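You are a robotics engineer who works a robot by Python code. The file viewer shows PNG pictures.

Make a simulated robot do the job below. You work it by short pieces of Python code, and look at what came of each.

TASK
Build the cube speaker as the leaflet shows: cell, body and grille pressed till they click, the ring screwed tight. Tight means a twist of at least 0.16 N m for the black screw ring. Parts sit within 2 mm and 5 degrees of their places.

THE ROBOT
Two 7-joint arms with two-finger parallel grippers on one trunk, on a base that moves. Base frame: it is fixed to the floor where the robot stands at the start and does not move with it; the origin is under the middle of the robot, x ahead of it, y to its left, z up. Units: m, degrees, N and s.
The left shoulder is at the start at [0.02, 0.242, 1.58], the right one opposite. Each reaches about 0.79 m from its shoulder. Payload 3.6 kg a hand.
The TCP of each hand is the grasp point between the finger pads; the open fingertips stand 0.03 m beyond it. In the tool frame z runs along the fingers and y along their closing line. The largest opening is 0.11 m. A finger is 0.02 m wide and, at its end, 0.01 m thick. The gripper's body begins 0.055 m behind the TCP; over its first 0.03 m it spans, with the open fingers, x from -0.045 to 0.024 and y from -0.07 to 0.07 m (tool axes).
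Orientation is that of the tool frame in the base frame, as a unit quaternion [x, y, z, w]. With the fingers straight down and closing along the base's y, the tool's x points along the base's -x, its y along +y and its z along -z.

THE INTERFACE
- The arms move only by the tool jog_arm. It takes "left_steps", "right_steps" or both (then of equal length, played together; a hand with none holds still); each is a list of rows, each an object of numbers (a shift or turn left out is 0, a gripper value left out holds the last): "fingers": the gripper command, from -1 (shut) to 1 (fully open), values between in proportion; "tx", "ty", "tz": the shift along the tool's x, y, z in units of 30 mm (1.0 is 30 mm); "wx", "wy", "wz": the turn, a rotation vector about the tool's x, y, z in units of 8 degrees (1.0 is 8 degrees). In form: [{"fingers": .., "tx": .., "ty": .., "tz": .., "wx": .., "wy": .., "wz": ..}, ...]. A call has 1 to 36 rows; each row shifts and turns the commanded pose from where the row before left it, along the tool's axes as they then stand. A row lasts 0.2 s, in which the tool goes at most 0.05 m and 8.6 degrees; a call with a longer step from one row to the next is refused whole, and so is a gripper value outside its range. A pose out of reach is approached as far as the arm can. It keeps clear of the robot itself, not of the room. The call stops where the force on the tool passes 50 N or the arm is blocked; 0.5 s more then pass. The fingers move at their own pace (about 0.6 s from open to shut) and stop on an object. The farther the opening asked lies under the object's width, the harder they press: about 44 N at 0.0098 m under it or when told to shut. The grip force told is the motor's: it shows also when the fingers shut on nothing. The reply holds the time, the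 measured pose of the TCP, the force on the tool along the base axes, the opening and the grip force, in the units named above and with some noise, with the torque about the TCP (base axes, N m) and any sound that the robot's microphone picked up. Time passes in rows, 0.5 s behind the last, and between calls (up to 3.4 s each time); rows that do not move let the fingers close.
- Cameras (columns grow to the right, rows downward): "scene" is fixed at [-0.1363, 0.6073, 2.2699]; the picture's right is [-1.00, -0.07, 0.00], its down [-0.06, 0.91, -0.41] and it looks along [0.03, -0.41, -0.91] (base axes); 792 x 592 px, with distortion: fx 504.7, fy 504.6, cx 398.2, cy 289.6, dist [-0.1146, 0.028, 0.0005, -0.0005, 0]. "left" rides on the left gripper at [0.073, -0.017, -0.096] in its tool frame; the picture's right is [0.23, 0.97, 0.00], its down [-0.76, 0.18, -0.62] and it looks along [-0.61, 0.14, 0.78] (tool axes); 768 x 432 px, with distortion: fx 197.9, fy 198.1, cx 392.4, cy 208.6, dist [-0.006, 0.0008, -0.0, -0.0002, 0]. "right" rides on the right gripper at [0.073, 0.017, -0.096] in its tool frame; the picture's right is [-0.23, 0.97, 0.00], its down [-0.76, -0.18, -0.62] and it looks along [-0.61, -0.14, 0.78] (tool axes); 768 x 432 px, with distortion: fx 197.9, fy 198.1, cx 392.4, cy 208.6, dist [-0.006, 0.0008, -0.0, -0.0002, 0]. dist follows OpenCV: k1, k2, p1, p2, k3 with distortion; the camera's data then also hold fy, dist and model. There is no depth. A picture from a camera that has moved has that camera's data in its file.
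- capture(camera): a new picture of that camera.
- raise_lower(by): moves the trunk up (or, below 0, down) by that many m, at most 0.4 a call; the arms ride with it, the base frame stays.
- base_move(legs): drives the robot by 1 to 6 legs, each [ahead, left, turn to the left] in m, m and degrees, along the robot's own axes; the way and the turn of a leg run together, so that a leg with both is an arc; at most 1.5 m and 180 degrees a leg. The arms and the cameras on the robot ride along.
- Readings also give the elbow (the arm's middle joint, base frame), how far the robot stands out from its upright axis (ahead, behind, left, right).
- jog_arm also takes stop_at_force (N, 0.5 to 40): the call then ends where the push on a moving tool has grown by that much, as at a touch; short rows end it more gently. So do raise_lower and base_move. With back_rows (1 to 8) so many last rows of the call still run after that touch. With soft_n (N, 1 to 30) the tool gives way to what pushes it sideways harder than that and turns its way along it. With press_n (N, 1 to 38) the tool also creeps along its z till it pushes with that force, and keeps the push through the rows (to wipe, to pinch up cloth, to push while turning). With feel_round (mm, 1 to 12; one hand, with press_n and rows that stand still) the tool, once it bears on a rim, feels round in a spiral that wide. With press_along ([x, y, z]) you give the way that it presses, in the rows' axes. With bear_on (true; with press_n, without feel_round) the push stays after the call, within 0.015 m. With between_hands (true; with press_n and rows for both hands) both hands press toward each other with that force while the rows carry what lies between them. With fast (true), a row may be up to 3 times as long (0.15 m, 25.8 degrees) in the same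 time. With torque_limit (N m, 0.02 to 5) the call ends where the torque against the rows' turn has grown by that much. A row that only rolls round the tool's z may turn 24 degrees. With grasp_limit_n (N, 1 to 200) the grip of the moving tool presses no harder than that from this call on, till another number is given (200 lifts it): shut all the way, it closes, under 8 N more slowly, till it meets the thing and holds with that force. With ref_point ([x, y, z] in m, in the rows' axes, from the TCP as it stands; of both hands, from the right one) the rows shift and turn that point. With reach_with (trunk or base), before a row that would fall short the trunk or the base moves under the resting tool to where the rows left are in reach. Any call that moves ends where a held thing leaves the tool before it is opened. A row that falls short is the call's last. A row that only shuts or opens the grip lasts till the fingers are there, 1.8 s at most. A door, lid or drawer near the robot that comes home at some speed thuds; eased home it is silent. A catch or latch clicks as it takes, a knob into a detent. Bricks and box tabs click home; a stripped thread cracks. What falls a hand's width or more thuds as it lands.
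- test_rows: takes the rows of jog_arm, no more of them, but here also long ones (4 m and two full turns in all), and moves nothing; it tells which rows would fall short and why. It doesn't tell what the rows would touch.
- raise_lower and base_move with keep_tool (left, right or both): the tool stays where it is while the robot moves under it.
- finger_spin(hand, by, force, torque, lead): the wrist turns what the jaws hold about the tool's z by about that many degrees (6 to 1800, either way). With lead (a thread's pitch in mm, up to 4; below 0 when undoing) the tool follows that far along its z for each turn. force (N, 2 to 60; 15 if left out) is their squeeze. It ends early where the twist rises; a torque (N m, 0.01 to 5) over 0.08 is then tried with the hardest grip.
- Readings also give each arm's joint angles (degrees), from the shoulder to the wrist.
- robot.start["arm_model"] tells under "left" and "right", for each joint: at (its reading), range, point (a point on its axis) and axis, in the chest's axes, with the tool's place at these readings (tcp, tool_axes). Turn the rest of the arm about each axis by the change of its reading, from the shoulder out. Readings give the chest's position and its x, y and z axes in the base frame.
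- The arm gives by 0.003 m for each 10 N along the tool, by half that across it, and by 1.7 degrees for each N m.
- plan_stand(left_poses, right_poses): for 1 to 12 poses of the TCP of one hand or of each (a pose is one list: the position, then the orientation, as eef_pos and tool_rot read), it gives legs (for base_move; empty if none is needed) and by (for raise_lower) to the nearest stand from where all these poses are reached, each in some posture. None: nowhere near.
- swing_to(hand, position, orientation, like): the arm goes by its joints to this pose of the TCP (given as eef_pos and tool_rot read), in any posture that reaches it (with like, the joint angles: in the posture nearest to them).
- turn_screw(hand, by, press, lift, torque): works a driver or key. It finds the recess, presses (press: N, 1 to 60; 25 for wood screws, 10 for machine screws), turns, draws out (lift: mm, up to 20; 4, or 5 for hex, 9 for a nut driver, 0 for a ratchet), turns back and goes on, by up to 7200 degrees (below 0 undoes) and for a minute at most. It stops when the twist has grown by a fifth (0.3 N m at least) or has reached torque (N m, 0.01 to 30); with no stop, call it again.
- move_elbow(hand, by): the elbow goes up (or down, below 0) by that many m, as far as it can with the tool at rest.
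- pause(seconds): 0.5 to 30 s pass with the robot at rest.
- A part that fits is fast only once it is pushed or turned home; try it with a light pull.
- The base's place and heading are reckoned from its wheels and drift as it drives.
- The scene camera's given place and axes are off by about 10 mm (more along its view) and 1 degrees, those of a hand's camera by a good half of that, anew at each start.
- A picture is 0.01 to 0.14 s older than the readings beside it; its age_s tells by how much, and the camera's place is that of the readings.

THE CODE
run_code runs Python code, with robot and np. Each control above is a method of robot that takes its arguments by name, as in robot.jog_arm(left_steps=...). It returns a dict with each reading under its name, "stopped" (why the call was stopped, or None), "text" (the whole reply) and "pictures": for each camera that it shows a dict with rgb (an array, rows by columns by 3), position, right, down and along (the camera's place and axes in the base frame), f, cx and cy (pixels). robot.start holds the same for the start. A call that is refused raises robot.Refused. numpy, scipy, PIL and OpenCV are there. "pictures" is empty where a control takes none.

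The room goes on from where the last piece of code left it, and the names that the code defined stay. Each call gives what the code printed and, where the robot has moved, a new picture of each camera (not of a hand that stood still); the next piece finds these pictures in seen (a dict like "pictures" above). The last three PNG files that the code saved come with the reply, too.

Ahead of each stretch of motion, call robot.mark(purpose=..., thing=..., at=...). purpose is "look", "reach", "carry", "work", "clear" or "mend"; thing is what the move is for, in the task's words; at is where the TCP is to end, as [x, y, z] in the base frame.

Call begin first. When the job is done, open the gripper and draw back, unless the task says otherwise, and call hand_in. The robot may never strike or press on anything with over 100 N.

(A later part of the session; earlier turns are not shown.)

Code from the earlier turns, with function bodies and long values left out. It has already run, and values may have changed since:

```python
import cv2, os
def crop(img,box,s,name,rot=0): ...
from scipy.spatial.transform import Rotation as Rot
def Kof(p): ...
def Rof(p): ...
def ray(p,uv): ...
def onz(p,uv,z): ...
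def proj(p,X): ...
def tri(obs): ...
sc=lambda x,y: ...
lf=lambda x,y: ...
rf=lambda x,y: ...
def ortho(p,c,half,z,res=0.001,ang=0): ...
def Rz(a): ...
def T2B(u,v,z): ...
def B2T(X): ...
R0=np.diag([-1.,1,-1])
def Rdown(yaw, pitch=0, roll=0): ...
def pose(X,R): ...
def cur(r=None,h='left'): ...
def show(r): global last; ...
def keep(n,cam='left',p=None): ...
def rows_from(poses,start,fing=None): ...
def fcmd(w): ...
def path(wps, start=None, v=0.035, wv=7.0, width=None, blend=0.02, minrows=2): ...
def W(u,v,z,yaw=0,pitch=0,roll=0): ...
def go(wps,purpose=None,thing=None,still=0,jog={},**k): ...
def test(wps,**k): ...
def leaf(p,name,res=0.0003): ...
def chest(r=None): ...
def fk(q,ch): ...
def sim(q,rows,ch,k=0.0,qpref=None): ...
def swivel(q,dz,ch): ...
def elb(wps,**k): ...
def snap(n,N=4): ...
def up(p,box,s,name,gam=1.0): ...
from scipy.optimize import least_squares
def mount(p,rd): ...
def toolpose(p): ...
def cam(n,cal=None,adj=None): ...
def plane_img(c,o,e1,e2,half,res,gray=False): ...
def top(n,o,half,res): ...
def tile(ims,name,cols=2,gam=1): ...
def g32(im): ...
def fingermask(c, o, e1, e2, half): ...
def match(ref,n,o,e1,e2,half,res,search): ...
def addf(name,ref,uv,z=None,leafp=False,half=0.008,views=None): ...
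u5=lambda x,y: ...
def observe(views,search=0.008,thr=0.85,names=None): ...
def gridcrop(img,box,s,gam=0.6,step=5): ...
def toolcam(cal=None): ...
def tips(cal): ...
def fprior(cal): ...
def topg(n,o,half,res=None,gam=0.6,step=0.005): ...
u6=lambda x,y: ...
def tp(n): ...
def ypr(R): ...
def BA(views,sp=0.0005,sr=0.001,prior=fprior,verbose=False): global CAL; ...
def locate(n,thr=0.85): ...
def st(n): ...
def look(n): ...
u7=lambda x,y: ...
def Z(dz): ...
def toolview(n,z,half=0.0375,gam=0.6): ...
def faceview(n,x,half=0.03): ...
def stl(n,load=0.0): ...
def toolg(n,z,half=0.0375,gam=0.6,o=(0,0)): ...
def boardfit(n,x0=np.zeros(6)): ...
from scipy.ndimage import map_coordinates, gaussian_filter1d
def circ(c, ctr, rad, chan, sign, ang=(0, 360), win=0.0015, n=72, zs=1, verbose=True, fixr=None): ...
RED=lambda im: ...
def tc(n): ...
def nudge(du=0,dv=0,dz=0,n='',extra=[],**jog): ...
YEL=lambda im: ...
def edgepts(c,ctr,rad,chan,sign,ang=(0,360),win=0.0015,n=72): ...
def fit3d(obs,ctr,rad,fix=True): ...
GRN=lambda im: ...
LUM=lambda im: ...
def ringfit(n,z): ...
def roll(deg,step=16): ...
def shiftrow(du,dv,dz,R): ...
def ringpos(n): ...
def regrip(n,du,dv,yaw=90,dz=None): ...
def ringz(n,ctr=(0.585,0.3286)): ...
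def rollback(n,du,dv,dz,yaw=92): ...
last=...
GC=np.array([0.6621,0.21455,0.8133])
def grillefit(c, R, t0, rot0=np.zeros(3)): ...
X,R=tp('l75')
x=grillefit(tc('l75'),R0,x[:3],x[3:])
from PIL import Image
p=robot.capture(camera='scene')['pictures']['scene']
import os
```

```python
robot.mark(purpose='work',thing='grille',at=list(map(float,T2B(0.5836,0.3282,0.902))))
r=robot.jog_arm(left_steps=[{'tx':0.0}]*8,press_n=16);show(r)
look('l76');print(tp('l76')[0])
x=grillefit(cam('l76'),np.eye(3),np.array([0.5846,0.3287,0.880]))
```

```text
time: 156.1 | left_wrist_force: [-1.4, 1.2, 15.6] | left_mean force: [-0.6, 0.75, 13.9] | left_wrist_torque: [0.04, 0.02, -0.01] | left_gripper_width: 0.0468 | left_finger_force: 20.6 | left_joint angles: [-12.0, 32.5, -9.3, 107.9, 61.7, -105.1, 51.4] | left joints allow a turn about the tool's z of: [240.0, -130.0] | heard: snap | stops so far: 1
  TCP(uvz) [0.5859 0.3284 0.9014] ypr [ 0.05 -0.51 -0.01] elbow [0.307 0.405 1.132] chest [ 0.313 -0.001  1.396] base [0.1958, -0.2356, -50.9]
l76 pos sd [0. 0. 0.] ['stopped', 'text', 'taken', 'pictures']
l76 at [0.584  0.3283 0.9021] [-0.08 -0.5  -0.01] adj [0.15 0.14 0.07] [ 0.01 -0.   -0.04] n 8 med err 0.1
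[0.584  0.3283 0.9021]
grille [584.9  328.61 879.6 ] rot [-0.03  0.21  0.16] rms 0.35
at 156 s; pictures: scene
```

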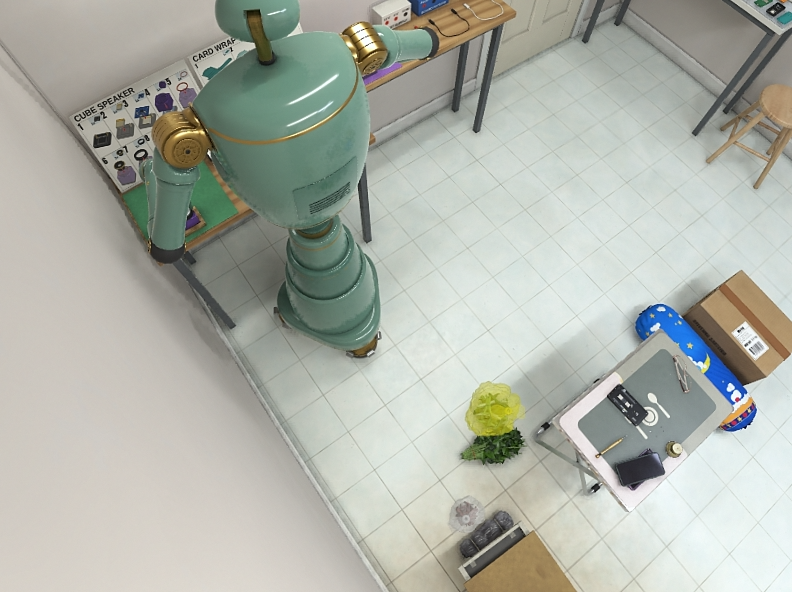

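```python
robot.mark(purpose='work',thing='grille',at=list(map(float,T2B(0.5840,0.3283,0.9045))))
r=robot.jog_arm(left_steps=[Z(-0.003),Z(-0.003),Z(-0.002)]+[{'tx':0.0}]*3);show(r)
look('l77');print(tp('l77')[0])
x=grillefit(cam('l77'),np.eye(3),np.array([0.5846,0.3287,0.881]))
a=cam('l76')['rgb'];b=cam('l77')['rgb']
Image.fromarray(np.hstack([a[80:230,330:470],b[80:230,330:470]])).resize((280*5,150*5),Image.LANCZOS).save('a.png')
```

```text
time: 157.4 | left_wrist_force: [-0.8, 0.2, -2.6] | left_mean force: [0.12, -0.19, -2.11] | left_wrist_torque: [-0.02, 0.0, -0.01] | left_gripper_width: 0.0468 | left_finger_force: 20.8 | left_joint angles: [-12.0, 32.7, -9.3, 108.3, 62.3, -105.8, 51.9] | left joints allow a turn about the tool's z of: [240.0, -130.0] | stops so far: 1
  TCP(uvz) [0.5845 0.3294 0.9028] ypr [-0.05 -0.15 -0.06] elbow [0.309 0.407 1.131] chest [ 0.315 -0.001  1.396] base [0.1958, -0.2356, -50.9]
l77 pos sd [0. 0. 0.] ['stopped', 'text', 'taken', 'pictures']
l77 at [0.5843 0.3287 0.9036] [-0.06 -0.15 -0.06] adj [ 0.46 -0.27 -0.13] [-0.   -0.01 -0.04] n 8 med err 0.11
[0.5843 0.3287 0.9036]
grille [585.03 328.97 881.15] rot [-0.08  0.32  0.17] rms 0.35
at 157 s; pictures: scene, a.png
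```

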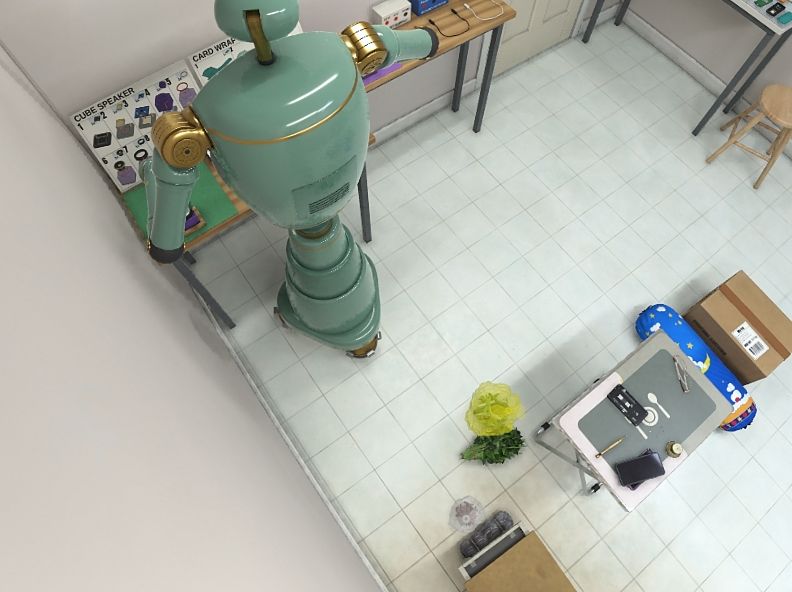

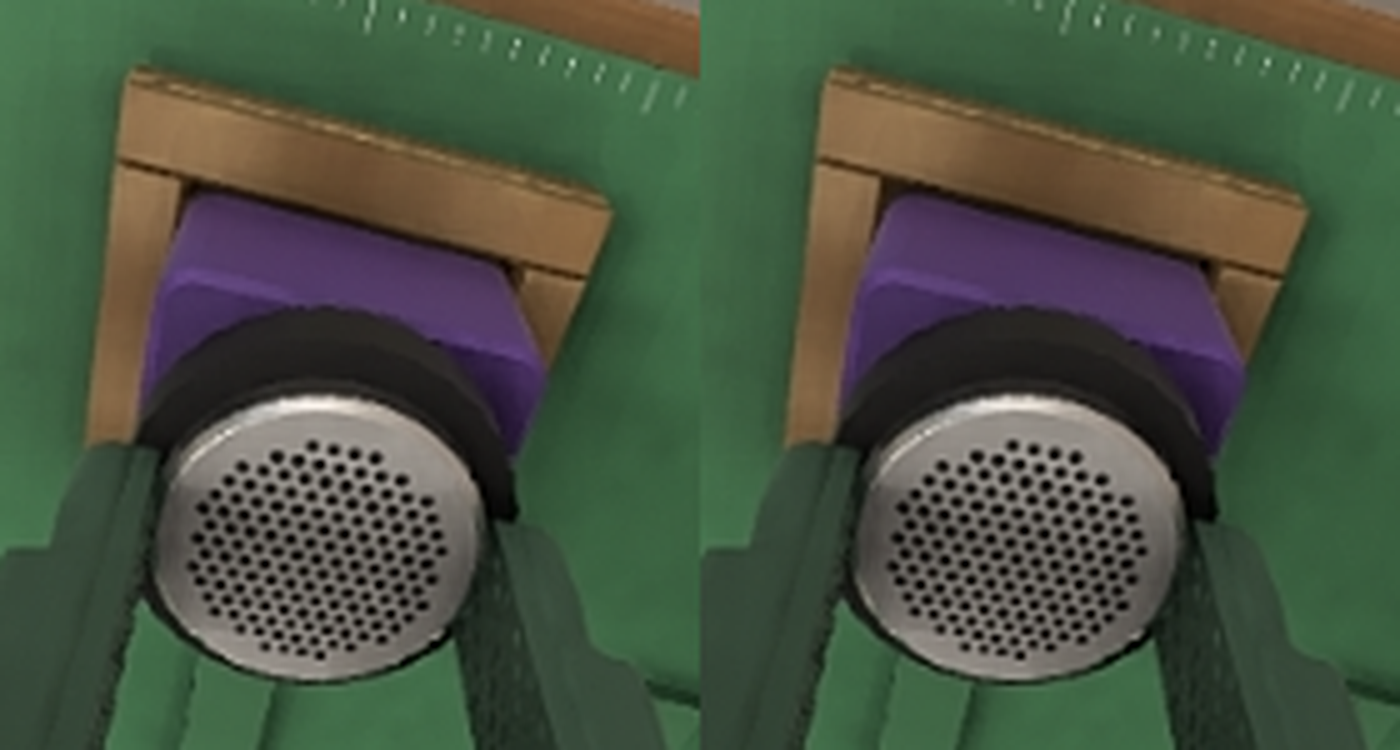

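```python
for e in [(0.584,0.30,0.99),(0.59,0.28,0.99),(0.60,0.29,0.98)]:
    print(e, elb([W(0.5843,0.3287,0.93,0,0,0),W(*e,0,0,0)]))
```

```text
elbow max v 0.423 q [  -9.   37.  -10.  125.   80. -129.   75.]
(0.584, 0.3, 0.99) 0.42281330919397586
elbow max v 0.412 q [  -6.   34.  -13.  124.   80. -132.   79.]
(0.59, 0.28, 0.99) 0.41219921925783154
elbow max v 0.412 q [  -5.   34.  -12.  121.   78. -129.   74.]
(0.6, 0.29, 0.98) 0.41164912753670996
at 157 s; pictures: none, as the robot has not moved
```

```python
robot.mark(purpose='carry',thing='speaker',at=list(map(float,T2B(0.5843,0.3287,0.902))))
r=robot.jog_arm(left_steps=[Z(0.0022),{'tx':0.0},{'tx':0.0}]);show(r)
fz=r['left_mean force'][2] if 'left_mean force' in r else r['left_wrist_force'][2]
print(fz)
if fz>-1.2:
    wps=[W(0.5845,0.3290,0.93,0,0,0),W(0.60,0.29,0.98,0,0,0)]
    rows=[{'fingers':fcmd(0.07)},{'fingers':fcmd(0.07)}]+path(wps,width=0.11,blend=0.015)
    robot.mark(purpose='clear',thing='grille',at=[float(a) for a in wps[-1][0]])
    r=robot.jog_arm(left_steps=rows,grasp_limit_n=200);show(r)
```

```text
time: 158.1 | left_wrist_force: [-0.4, -1.1, -0.5] | left_mean force: [0.18, -0.61, -0.88] | left_wrist_torque: [-0.05, 0.0, 0.03] | left_gripper_width: 0.0468 | left_finger_force: 19.8 | left_joint angles: [-12.1, 32.7, -9.3, 108.0, 62.0, -105.2, 51.6] | left joints allow a turn about the tool's z of: [240.0, -130.0] | stops so far: 1
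  TCP(uvz) [0.5852 0.3302 0.9035] ypr [-0.05 -0.2  -0.16] elbow [0.306 0.407 1.13 ] chest [ 0.315 -0.001  1.396] base [0.1958, -0.2356, -50.9]
-0.88
time: 160.0 | left_wrist_force: [0.7, -0.2, -0.3] | left_wrist_torque: [0.02, 0.02, 0.0] | left_gripper_width: 0.1095 | left_finger_force: 0.0 | left_joint angles: [-5.1, 33.8, -13.0, 120.1, 77.2, -128.1, 73.6] | left joints allow a turn about the tool's z of: [250.0, -120.0] | stops so far: 1
  TCP(uvz) [0.6004 0.2897 0.9778] ypr [-0.05 -0.01  0.26] elbow [0.339 0.41  1.128] chest [ 0.315 -0.001  1.396] base [0.1958, -0.2356, -50.9]
at 160 s; pictures: scene, left
```

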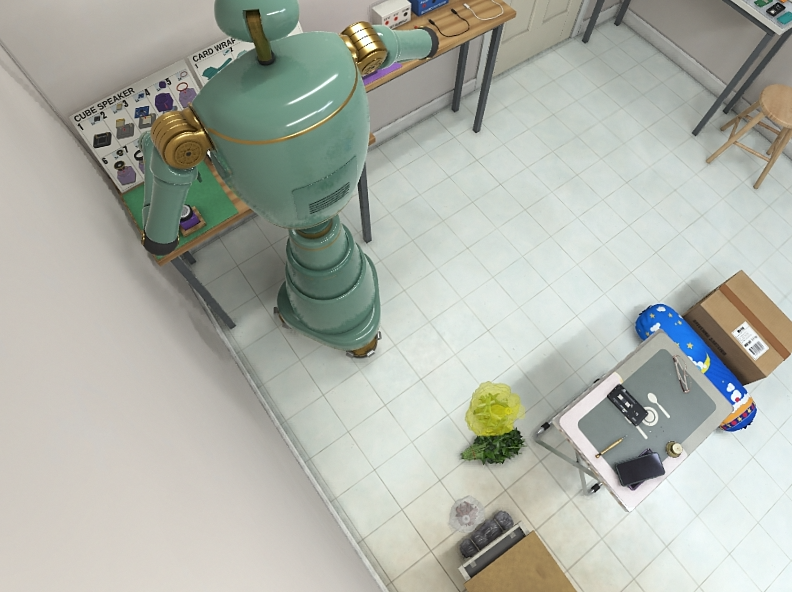

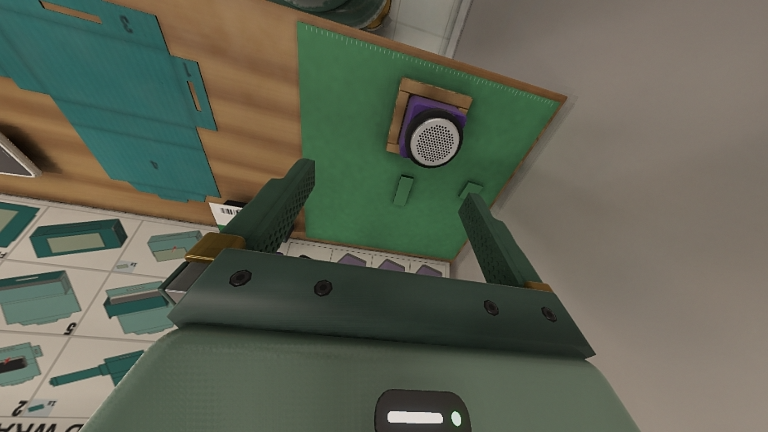

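```python
look('l78')
x=grillefit(cam('l78'),np.eye(3),np.array([0.5848,0.3287,0.8796]))
b=cam('l78')['rgb']
im=(255*(b[60:220,360:520]/255.)**0.7).astype(np.uint8)
Image.fromarray(im).resize((960,960),Image.LANCZOS).save('a.png')
```

```text
l78 pos sd [0. 0. 0.] ['stopped', 'text', 'taken', 'pictures']
l78 at [0.599  0.29   0.9782] [0.02 0.   0.2 ] adj [-0.37  0.49  0.01] [ 0.02  0.01 -0.02] n 5 med err 0.11
grille [591.56 338.59 854.96] rot [ 0.29 -2.92 -0.21] rms 1.35
at 160 s; pictures: a.png
```

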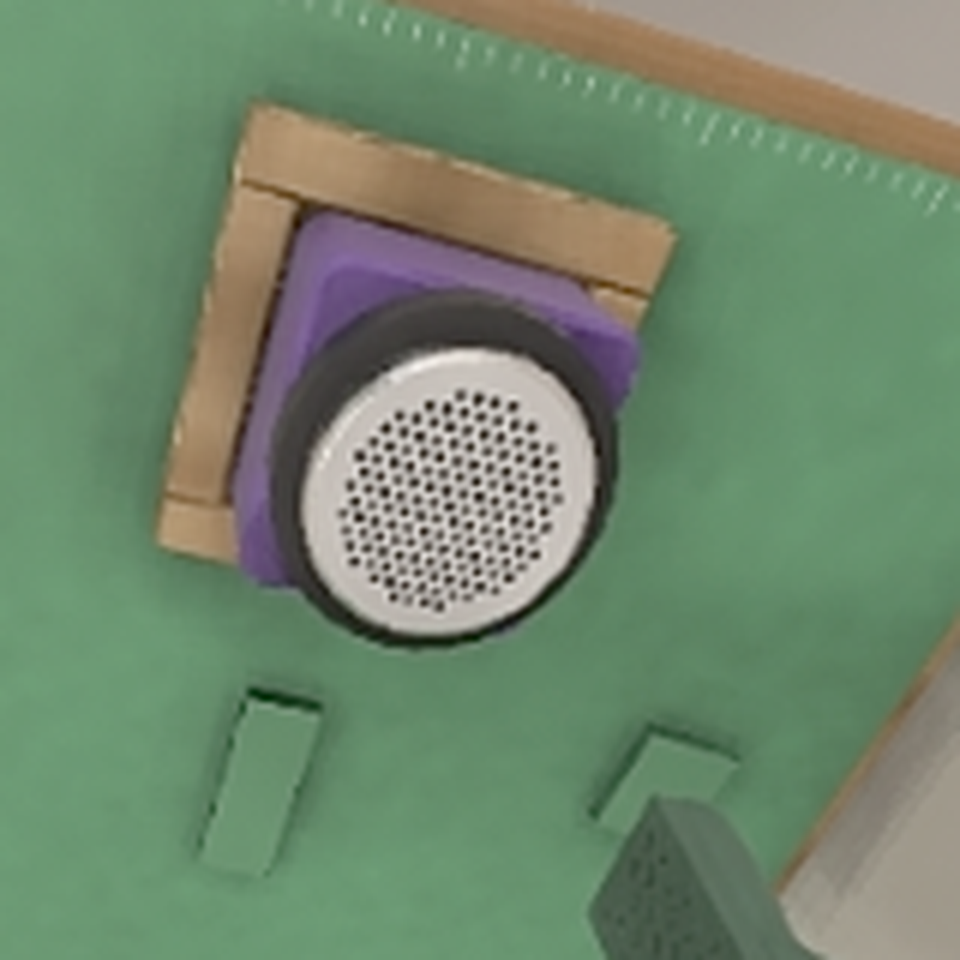

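```python
c=cam('l78');ca=cam('l70')
a=np.arange(-0.0205,0.0206,0.0004);A,B=np.meshgrid(a,a);Pl=np.c_[A.ravel(),B.ravel(),0*A.ravel()];Pl=Pl[np.linalg.norm(Pl,axis=1)<0.0205]
def G(im,s):
    g=im[...,0].astype(np.float32);return cv2.GaussianBlur(g,(0,0),s)-cv2.GaussianBlur(g,(0,0),3*s)
ia=map_coordinates(G(ca['rgb'],0.75),proj(ca,Pl+GC)[:,::-1].T,order=3);ia=(ia-ia.mean())/ia.std();gb=G(c['rgb'],0.6)
def f(x):
    ib=map_coordinates(gb,proj(c,Pl@Rot.from_rotvec(x[3:]).as_matrix().T+x[:3])[:,::-1].T,order=3);return (ib-ib.mean())/ib.std()-ia
x0=np.array([0.5848,0.3287,0.8796,0,0,0])
best=min([x0+np.array([p,q,0,0,0,0]) for p in np.arange(-20,21,4)*1e-4 for q in np.arange(-20,21,4)*1e-4],key=lambda x:f(x).std())
s=least_squares(f,best,x_scale=[1e-3]*3+[0.03]*3);print((s.x[:3]*1000).round(2),np.degrees(s.x[3:]).round(2),s.fun.std())
big=cv2.resize(im,(960,960),interpolation=cv2.INTER_LANCZOS4)
t=np.linspace(0,2*np.pi,60)
for rr,z,col in [(0.0235,0.8796,(255,0,0)),(0.028,0.8738,(0,255,255))]:
    q=proj(c,np.c_[0.5847+rr*np.cos(t),0.3287+rr*np.sin(t),z+0*t])
    for u_,v_ in q: cv2.circle(big,(int((u_-360+.5)*6),int((v_-60+.5)*6)),2,col,-1)
Image.fromarray(big).save('a.png')
```

```text
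[585.15 330.2  878.  ] [ 0.81 -0.47  0.31] 0.5235677
at 160 s; pictures: a.png
```

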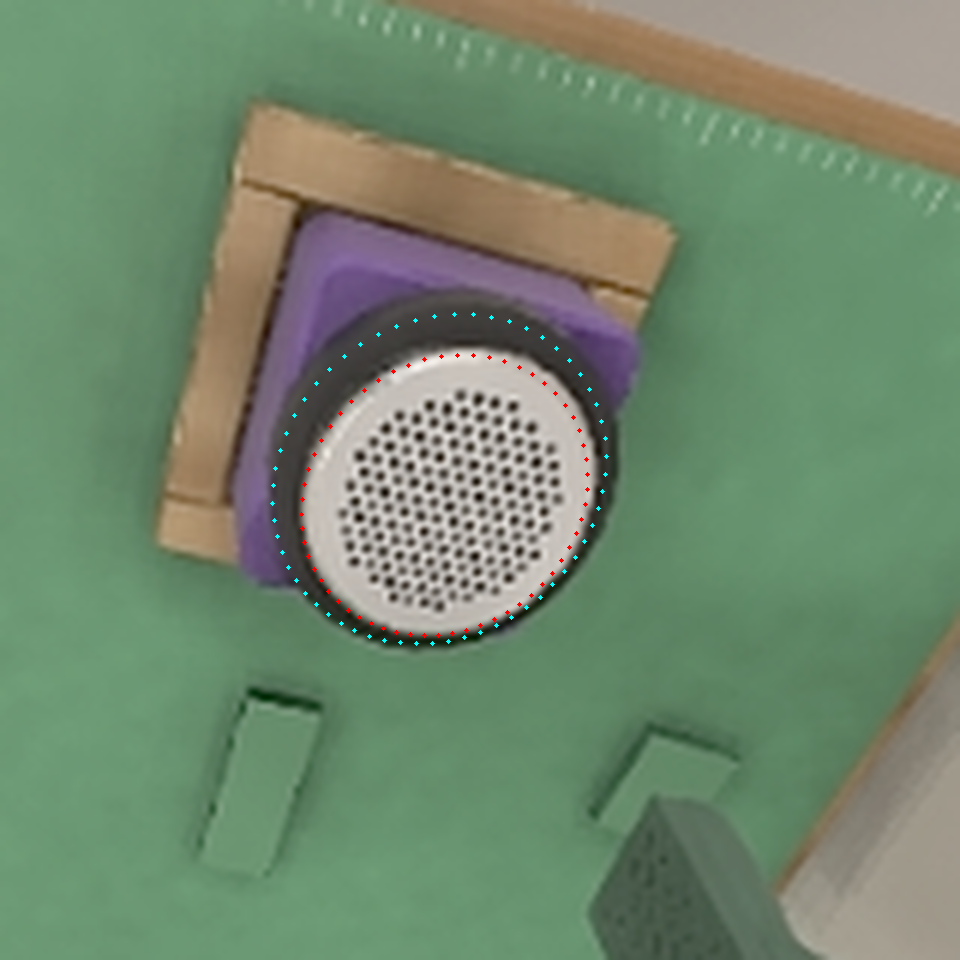

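Request:
hand_in()

```text
Handed in.
```

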